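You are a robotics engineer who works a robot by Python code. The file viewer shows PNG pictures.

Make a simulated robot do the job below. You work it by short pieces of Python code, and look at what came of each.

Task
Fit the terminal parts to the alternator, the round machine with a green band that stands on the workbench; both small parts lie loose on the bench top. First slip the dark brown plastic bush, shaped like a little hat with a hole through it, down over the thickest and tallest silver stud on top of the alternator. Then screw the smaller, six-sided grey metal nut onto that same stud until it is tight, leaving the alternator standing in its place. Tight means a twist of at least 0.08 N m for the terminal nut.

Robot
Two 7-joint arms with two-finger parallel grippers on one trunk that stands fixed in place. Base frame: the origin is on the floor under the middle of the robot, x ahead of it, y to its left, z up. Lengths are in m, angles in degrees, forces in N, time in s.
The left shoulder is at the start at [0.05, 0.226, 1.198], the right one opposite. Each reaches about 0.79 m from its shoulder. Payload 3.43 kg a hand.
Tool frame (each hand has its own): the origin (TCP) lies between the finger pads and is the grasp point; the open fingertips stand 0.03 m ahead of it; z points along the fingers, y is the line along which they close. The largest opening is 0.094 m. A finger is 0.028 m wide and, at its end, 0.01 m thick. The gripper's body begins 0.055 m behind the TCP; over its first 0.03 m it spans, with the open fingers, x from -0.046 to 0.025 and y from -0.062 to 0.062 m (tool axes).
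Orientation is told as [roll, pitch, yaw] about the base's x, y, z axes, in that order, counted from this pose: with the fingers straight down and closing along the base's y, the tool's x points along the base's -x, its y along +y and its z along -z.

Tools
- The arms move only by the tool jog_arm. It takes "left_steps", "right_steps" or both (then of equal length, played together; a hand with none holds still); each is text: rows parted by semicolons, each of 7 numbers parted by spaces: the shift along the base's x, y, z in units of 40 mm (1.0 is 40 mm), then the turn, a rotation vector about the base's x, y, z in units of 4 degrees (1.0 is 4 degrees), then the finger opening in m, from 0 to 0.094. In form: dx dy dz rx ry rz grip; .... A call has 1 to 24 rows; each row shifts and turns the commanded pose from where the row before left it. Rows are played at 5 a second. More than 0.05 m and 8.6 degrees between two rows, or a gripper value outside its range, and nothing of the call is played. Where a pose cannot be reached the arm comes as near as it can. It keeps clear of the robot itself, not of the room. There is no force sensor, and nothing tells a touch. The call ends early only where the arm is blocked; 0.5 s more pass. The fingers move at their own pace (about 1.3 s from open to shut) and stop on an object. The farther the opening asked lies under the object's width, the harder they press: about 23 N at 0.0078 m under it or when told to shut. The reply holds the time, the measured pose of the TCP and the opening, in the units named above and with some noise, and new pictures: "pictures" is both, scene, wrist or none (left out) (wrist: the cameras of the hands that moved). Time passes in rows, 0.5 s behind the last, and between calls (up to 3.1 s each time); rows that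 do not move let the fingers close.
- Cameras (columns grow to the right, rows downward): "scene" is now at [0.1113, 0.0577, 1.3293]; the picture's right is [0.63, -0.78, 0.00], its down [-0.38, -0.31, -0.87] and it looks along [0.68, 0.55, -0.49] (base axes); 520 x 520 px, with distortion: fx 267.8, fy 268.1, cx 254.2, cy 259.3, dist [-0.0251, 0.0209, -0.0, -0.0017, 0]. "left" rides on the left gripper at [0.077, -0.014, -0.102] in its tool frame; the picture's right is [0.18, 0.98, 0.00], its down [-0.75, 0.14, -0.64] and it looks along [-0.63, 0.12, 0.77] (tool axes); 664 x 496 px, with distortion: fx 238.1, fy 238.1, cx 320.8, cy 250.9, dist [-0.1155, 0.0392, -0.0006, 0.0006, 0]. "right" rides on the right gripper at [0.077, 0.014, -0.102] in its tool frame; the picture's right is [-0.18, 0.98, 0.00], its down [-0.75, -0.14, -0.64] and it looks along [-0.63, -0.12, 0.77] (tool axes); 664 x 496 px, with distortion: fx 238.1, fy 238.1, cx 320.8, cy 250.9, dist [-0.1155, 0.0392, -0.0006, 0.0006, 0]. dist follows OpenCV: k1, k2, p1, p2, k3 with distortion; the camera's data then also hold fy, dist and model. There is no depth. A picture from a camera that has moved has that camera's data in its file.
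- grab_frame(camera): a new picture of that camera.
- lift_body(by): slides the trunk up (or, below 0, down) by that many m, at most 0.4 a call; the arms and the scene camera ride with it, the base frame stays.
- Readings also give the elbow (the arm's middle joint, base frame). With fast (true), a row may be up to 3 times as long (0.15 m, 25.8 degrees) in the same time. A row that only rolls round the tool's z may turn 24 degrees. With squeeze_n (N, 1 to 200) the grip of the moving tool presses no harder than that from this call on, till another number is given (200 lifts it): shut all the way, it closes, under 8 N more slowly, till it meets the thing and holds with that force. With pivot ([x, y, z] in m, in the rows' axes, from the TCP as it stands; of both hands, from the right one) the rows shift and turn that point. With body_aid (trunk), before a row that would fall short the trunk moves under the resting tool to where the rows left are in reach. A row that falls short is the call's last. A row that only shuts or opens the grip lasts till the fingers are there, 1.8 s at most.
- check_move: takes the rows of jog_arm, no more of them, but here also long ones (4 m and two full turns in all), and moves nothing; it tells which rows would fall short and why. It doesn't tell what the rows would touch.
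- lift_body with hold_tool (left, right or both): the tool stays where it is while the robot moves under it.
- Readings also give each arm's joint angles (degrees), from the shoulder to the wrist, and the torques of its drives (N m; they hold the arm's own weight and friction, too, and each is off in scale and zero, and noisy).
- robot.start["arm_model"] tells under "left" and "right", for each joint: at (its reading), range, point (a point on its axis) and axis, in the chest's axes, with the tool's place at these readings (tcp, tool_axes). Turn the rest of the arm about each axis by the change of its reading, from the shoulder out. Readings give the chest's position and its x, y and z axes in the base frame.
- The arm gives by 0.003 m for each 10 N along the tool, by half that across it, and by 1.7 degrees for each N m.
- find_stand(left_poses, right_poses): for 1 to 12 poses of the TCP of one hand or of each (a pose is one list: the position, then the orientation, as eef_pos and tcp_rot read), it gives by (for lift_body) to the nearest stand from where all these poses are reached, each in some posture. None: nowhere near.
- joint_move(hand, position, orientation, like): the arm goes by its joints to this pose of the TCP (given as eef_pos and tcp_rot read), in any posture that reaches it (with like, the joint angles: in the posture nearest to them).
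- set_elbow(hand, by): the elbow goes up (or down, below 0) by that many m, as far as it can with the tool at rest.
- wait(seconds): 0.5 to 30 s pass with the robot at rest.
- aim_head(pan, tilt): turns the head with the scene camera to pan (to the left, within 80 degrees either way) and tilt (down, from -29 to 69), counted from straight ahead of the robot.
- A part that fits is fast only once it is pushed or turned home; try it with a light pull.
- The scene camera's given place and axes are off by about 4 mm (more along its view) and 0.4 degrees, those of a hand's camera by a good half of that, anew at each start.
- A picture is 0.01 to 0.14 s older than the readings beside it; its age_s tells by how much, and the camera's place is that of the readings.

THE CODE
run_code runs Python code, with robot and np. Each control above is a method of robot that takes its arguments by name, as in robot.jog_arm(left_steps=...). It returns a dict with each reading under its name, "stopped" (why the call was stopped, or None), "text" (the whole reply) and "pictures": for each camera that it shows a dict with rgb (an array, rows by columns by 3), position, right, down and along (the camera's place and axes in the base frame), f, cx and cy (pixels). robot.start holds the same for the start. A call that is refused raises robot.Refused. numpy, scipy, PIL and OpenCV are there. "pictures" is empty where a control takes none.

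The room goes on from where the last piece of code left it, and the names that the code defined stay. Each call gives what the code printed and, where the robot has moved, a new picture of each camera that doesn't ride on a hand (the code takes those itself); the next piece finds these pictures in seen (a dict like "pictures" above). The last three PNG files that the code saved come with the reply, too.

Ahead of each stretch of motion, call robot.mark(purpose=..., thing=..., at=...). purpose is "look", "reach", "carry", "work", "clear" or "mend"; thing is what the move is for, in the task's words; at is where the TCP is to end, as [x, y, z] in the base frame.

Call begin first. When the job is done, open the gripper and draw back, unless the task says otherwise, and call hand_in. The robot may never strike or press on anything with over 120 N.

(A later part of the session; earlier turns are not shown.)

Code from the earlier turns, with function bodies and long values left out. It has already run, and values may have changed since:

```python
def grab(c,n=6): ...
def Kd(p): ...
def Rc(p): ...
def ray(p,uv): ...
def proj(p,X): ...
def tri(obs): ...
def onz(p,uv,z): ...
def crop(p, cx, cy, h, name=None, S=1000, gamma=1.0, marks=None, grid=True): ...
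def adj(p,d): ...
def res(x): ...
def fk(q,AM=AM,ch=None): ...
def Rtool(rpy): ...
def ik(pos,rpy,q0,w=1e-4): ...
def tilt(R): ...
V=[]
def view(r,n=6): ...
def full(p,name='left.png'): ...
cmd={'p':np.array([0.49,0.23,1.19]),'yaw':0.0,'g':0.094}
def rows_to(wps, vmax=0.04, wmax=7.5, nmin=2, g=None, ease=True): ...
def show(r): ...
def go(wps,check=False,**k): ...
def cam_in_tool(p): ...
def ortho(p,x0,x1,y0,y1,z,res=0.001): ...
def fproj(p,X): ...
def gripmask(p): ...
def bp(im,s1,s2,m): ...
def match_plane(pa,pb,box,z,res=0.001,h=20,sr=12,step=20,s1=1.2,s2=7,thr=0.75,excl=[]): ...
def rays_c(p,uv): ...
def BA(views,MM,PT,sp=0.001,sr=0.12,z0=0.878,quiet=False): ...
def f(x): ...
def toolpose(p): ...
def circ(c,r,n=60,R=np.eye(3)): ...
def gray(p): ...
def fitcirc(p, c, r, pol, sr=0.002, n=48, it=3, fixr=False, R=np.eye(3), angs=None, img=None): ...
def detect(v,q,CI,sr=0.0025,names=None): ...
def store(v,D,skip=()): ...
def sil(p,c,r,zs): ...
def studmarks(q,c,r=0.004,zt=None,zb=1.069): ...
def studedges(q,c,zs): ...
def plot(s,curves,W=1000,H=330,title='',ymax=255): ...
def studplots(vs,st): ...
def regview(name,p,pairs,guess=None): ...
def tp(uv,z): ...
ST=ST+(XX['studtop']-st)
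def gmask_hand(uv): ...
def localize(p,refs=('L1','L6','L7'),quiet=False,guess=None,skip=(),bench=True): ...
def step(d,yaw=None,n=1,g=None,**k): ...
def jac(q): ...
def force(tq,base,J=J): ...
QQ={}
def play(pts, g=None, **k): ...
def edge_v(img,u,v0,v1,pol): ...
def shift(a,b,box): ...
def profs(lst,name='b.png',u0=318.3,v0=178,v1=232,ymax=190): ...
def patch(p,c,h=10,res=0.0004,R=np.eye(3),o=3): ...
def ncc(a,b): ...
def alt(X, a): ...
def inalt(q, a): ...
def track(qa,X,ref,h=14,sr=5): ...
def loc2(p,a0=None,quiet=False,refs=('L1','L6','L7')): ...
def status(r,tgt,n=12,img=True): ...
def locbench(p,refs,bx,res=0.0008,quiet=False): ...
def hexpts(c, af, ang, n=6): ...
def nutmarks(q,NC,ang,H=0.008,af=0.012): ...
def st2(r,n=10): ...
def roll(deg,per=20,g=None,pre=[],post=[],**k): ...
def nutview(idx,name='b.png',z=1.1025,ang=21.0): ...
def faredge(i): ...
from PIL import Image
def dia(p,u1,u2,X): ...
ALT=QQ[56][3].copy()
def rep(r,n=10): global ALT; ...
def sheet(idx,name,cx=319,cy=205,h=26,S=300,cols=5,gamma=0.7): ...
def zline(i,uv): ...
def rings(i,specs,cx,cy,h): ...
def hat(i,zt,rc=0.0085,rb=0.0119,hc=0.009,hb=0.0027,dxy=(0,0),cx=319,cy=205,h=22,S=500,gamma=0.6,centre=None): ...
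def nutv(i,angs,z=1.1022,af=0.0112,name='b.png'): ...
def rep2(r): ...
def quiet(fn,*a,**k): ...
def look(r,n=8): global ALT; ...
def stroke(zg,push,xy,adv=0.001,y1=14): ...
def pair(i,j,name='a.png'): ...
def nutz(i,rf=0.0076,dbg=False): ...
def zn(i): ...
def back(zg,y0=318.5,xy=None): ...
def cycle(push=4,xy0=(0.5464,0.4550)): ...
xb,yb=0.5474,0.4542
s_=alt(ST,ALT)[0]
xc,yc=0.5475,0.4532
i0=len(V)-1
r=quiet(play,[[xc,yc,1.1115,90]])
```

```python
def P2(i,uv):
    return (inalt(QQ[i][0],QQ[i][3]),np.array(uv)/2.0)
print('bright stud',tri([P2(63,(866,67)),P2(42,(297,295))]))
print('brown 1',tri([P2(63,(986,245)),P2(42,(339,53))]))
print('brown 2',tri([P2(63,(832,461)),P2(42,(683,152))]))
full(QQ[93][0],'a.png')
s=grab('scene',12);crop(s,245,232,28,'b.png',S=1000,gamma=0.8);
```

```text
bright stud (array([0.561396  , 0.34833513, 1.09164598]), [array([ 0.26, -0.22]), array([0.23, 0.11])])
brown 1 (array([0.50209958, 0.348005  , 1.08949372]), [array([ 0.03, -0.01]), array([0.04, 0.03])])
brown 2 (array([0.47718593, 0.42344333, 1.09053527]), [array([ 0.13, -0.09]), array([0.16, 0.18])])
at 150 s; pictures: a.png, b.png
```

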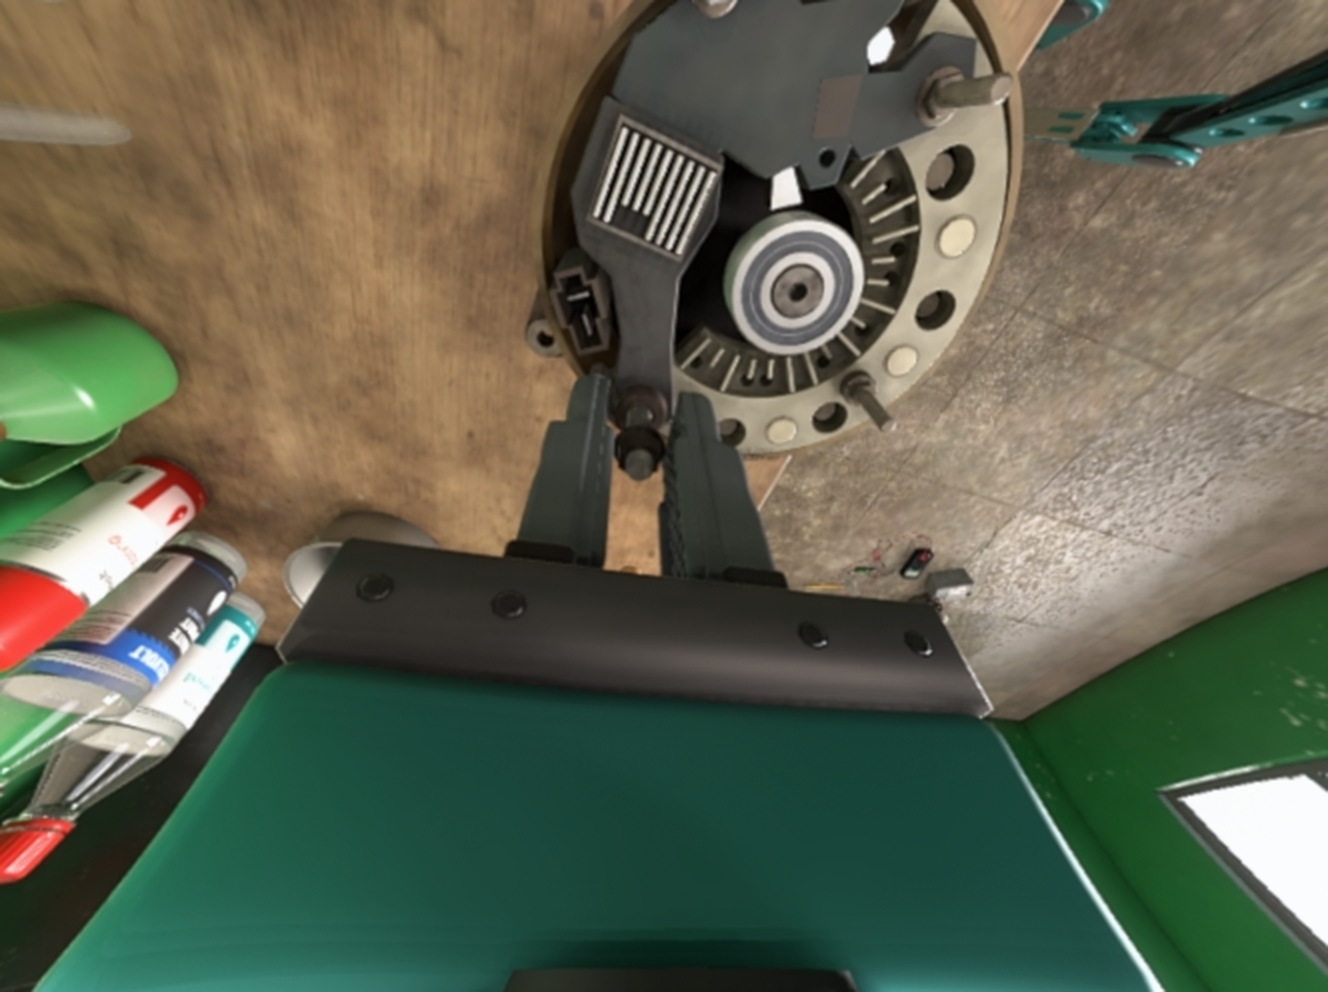

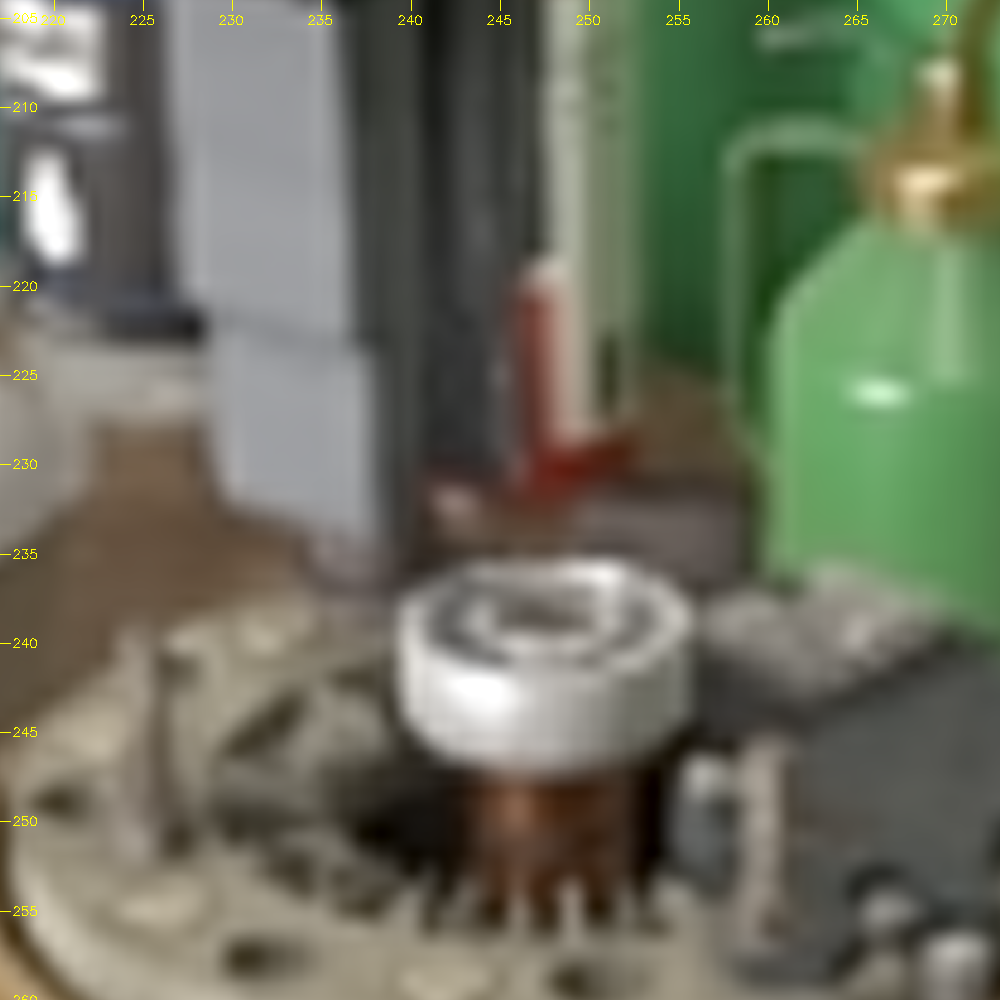

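```python
r=quiet(roll,-66,per=22);e,t=look(r,12);print(r['left_tcp_rot'],r['left_joint torques'])
Image.fromarray(np.hstack([crop(QQ[k][0],319,226,24,S=700,gamma=0.6) for k in (95,len(V)-1)])).save('a.png')
```

```text
96 t 151.1 yaw 24 cmd [0.5475 0.4532 1.1115] read z 1.1119 vis z 1.1083 err [1.16 0.23] alt [-0.1  0.2] -2.9 F [ 1.75 -2.89 -0.23] J7 -0.1 w 0.0122 None
[-0.2, 0.0, 24.0] [10.64, -0.42, 4.69, -1.22, -0.69, 0.49, -0.1]
at 151 s; pictures: scene, a.png
```

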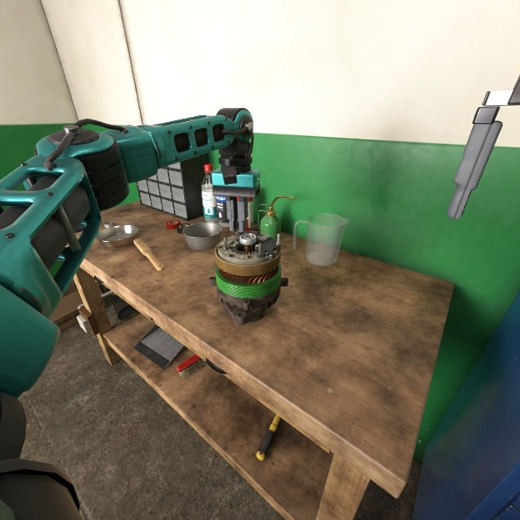

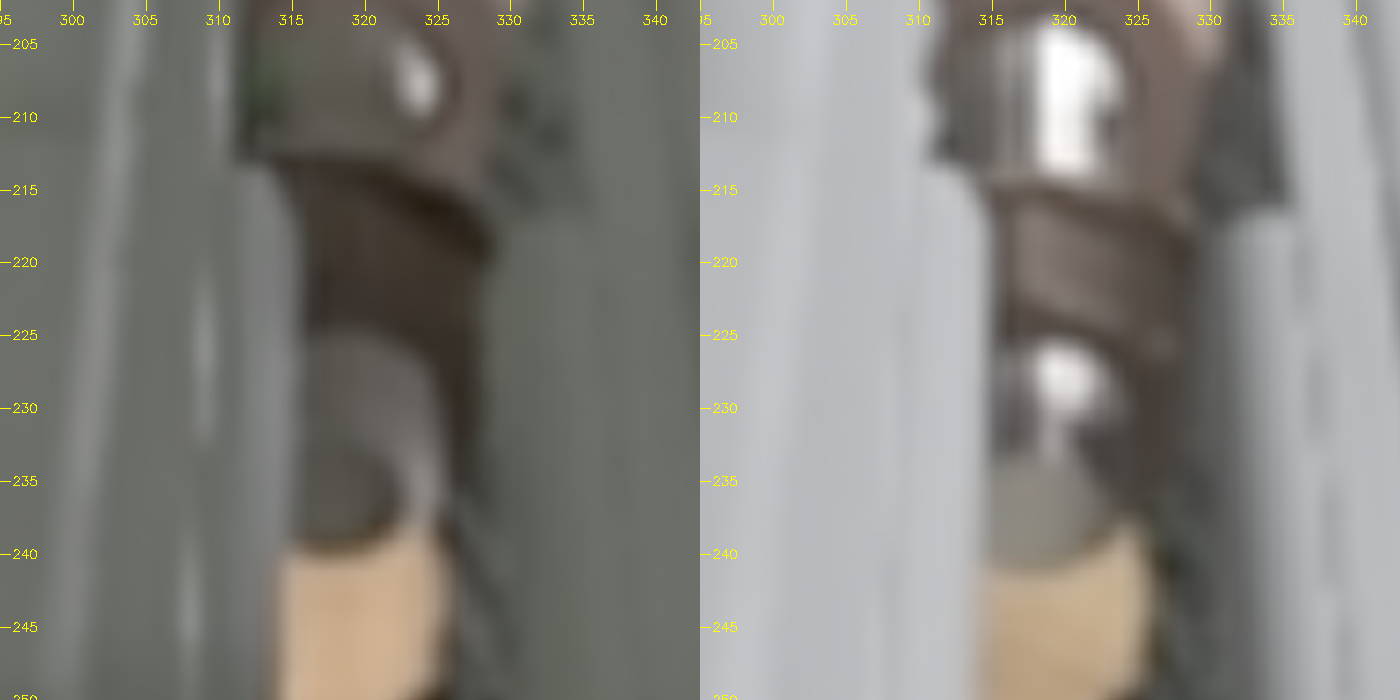

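```python
rows=[[xc,yc,1.1115,24],[xc,yc,1.125,24],[xc,yc,1.147,24],[0.543,0.450,1.172,26],[0.530,0.440,1.197,30],[0.510,0.425,1.218,35],[0.487,0.408,1.233,40],[0.468,0.395,1.242,44],[0.460,0.390,1.245,45]]
D=np.diff(np.vstack([[*cmd['p'],cmd['yaw']],rows]),axis=0)
chk=robot.check_move(left_steps=';'.join("%.5f %.5f %.5f 0 0 %.5f 0.03"%(*(d[:3]/0.04),d[3]/4) for d in D));print(chk['text'])
```

```text
every row is in reach
at 151 s; pictures: scene
```

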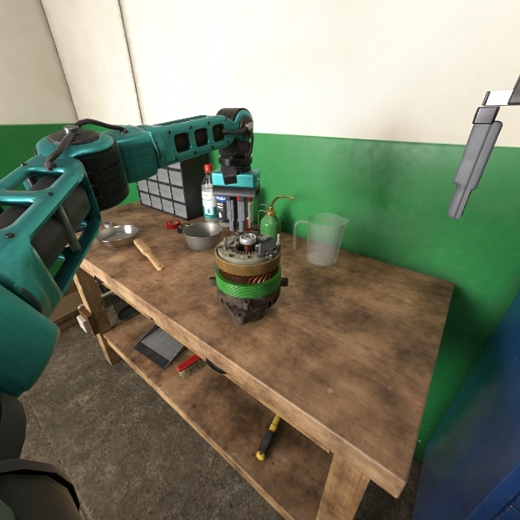

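```python
robot.mark(purpose='clear',thing='nut',at=[0.460,0.390,1.245])
r=play(rows[:3],g=0.03)
e,t=look(r,12);i1=len(V)-1
r=play(rows[3:],g=0.04)
s=grab('scene',12);p=grab('left',10)
Image.fromarray(np.hstack([crop(QQ[i1][0],319,190,30,S=700,gamma=0.7),crop(s,243,230,22,S=700,gamma=0.8)])).save('a.png')
full(p,'b.png')
s0=robot.start['pictures']['scene']
Image.fromarray(np.hstack([crop(dict(rgb=s0['rgb'].astype(float)),260,260,130,S=750,grid=False),crop(s,260,260,130,S=750,grid=False)])).save('c.png')
print(s0['position'],s['position'])
```

```text
t 152.5 None pos [0.5472, 0.4521, 1.1469] rot [-0.2, 0.0, 24.0] w 0.0301 
 q [112.6, 46.5, -105.6, 47.4, -79.2, 101.1, -156.1] 
 tq [10.6, -2.41, 5.12, -0.84, 0.0, 0.01, 0.05] elbow [0.2593, 0.43, 1.2765] cmd [0.5475 0.4532 1.147 ] 24.0
97 t 152.5 yaw 24 cmd [0.5475 0.4532 1.147 ] read z 1.1469 vis z 1.1439 err [2.77 0.68] alt [-0.1  0.3] -2.6 F [-0.31 -0.    0.55] J7 0.05 w 0.0301 None
t 154.1 None pos [0.4593, 0.3905, 1.245] rot [0.1, 0.0, 45.0] w 0.0405 
 q [133.4, 54.4, -111.3, 74.5, -70.2, 110.8, -115.9] 
 tq [8.31, -3.83, 6.39, -1.49, 0.16, 0.11, -0.01] elbow [0.1914, 0.4615, 1.325] cmd [0.46  0.39  1.245] 45.0
[0.1113 0.0577 1.3293] [0.1112 0.0576 1.3299]
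at 154 s; pictures: scene, a.png, b.png, c.png
```

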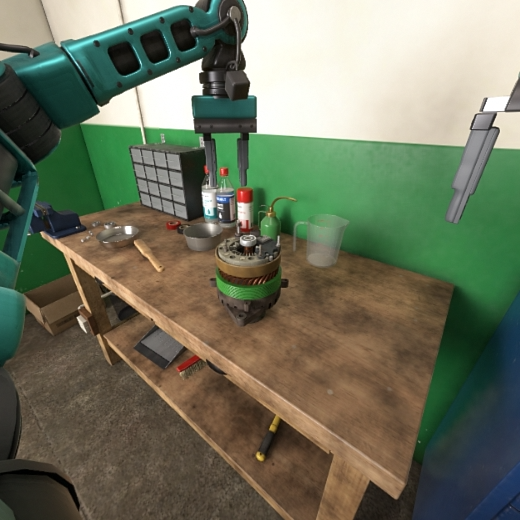

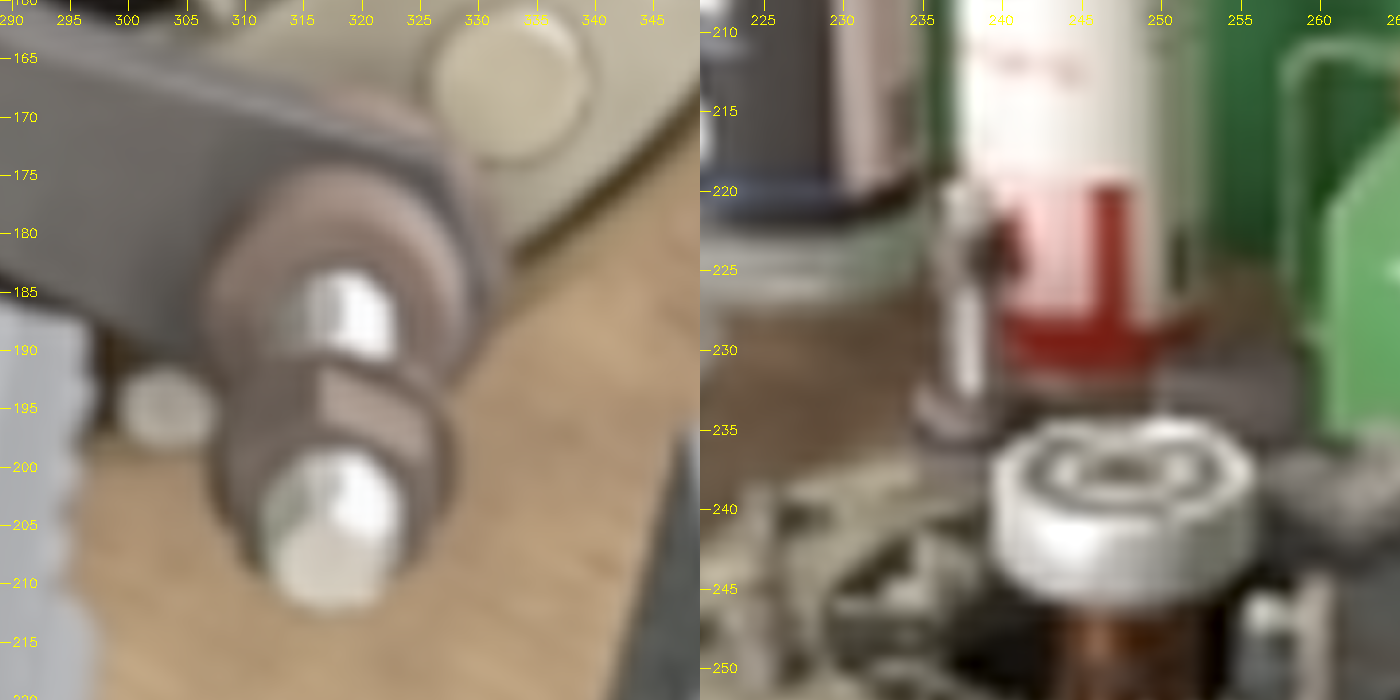

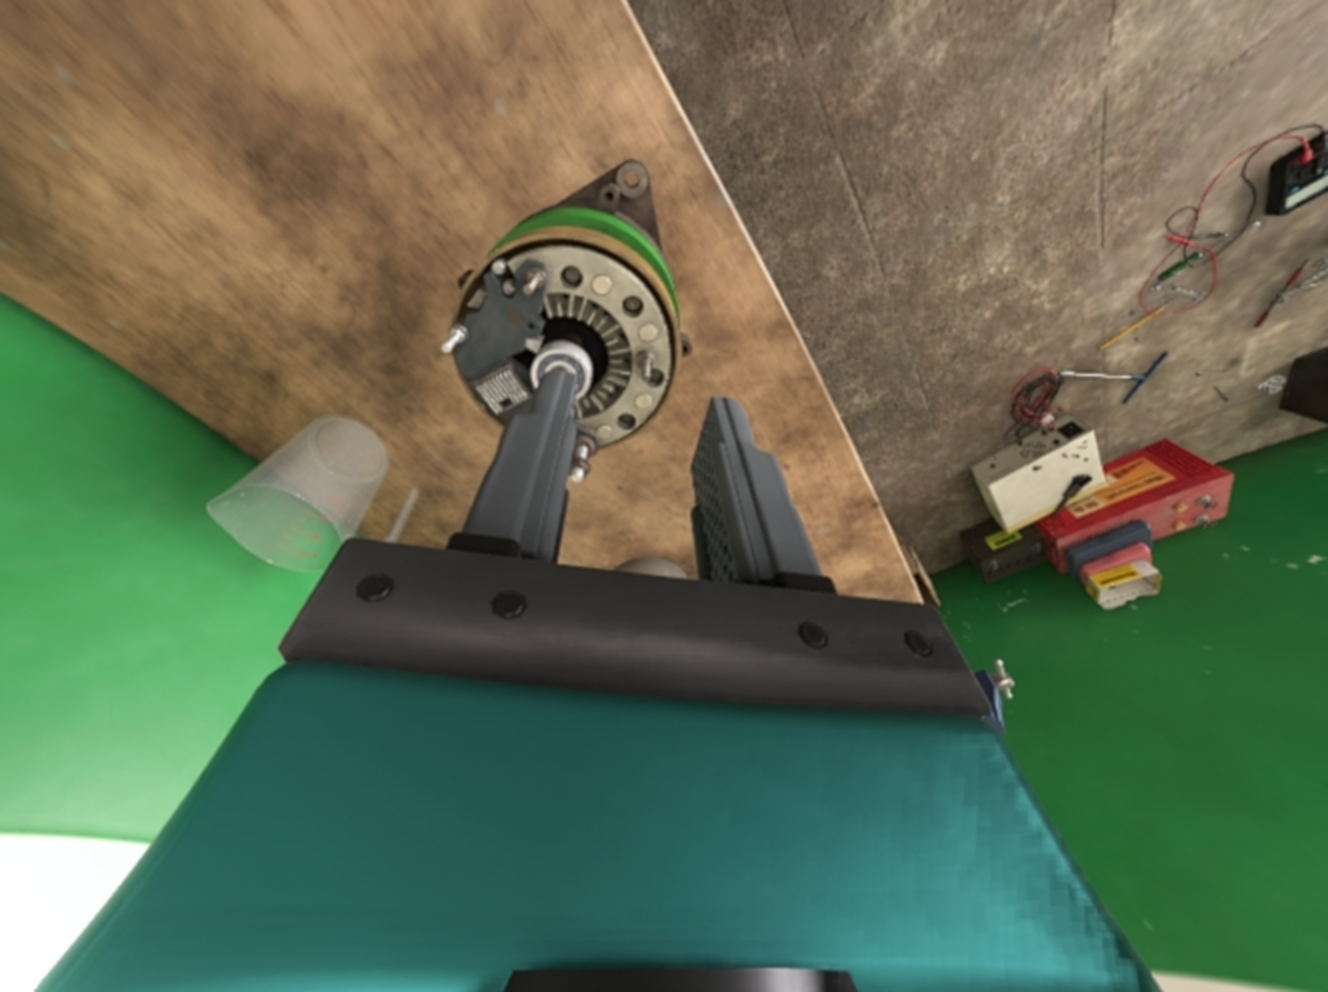

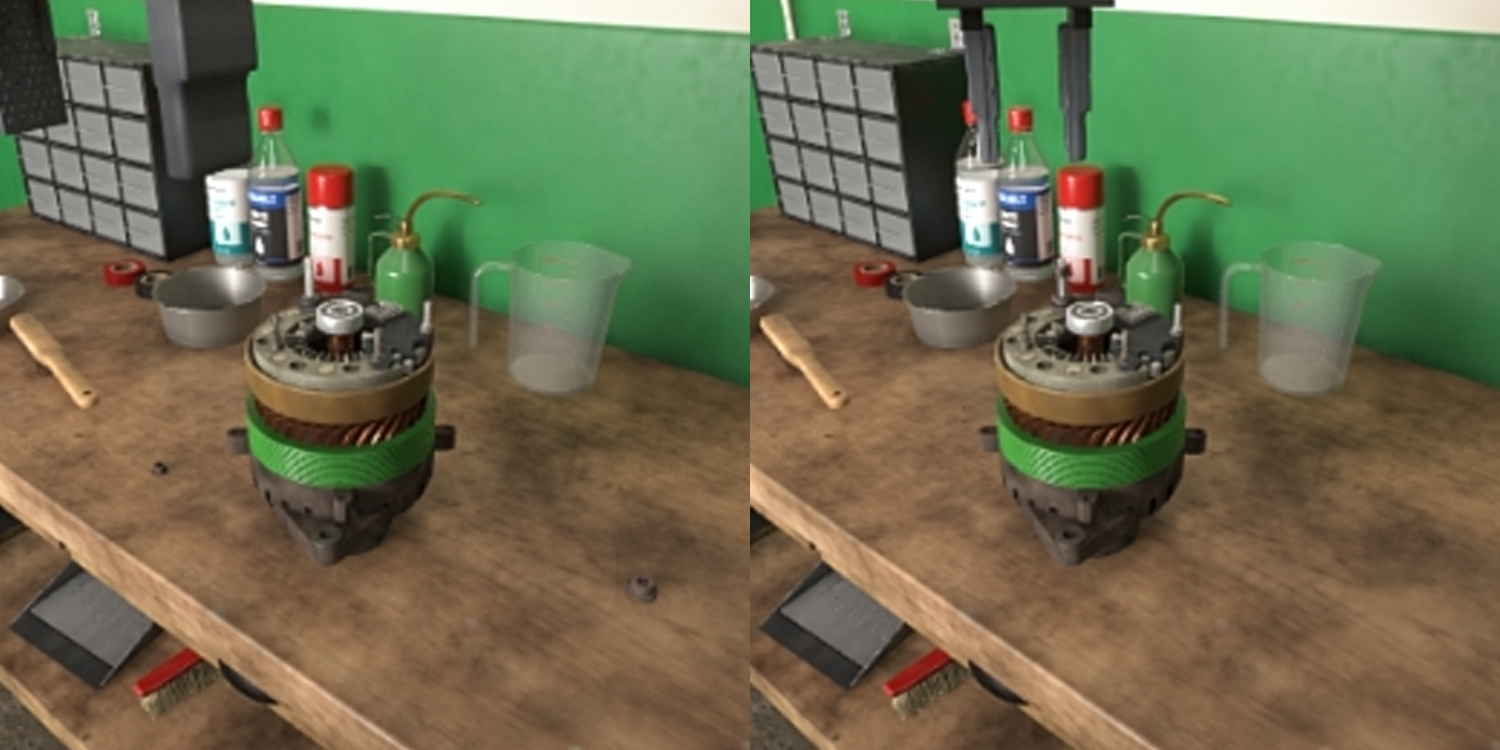

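Request:
hand_in()

```text
Handed in.
```

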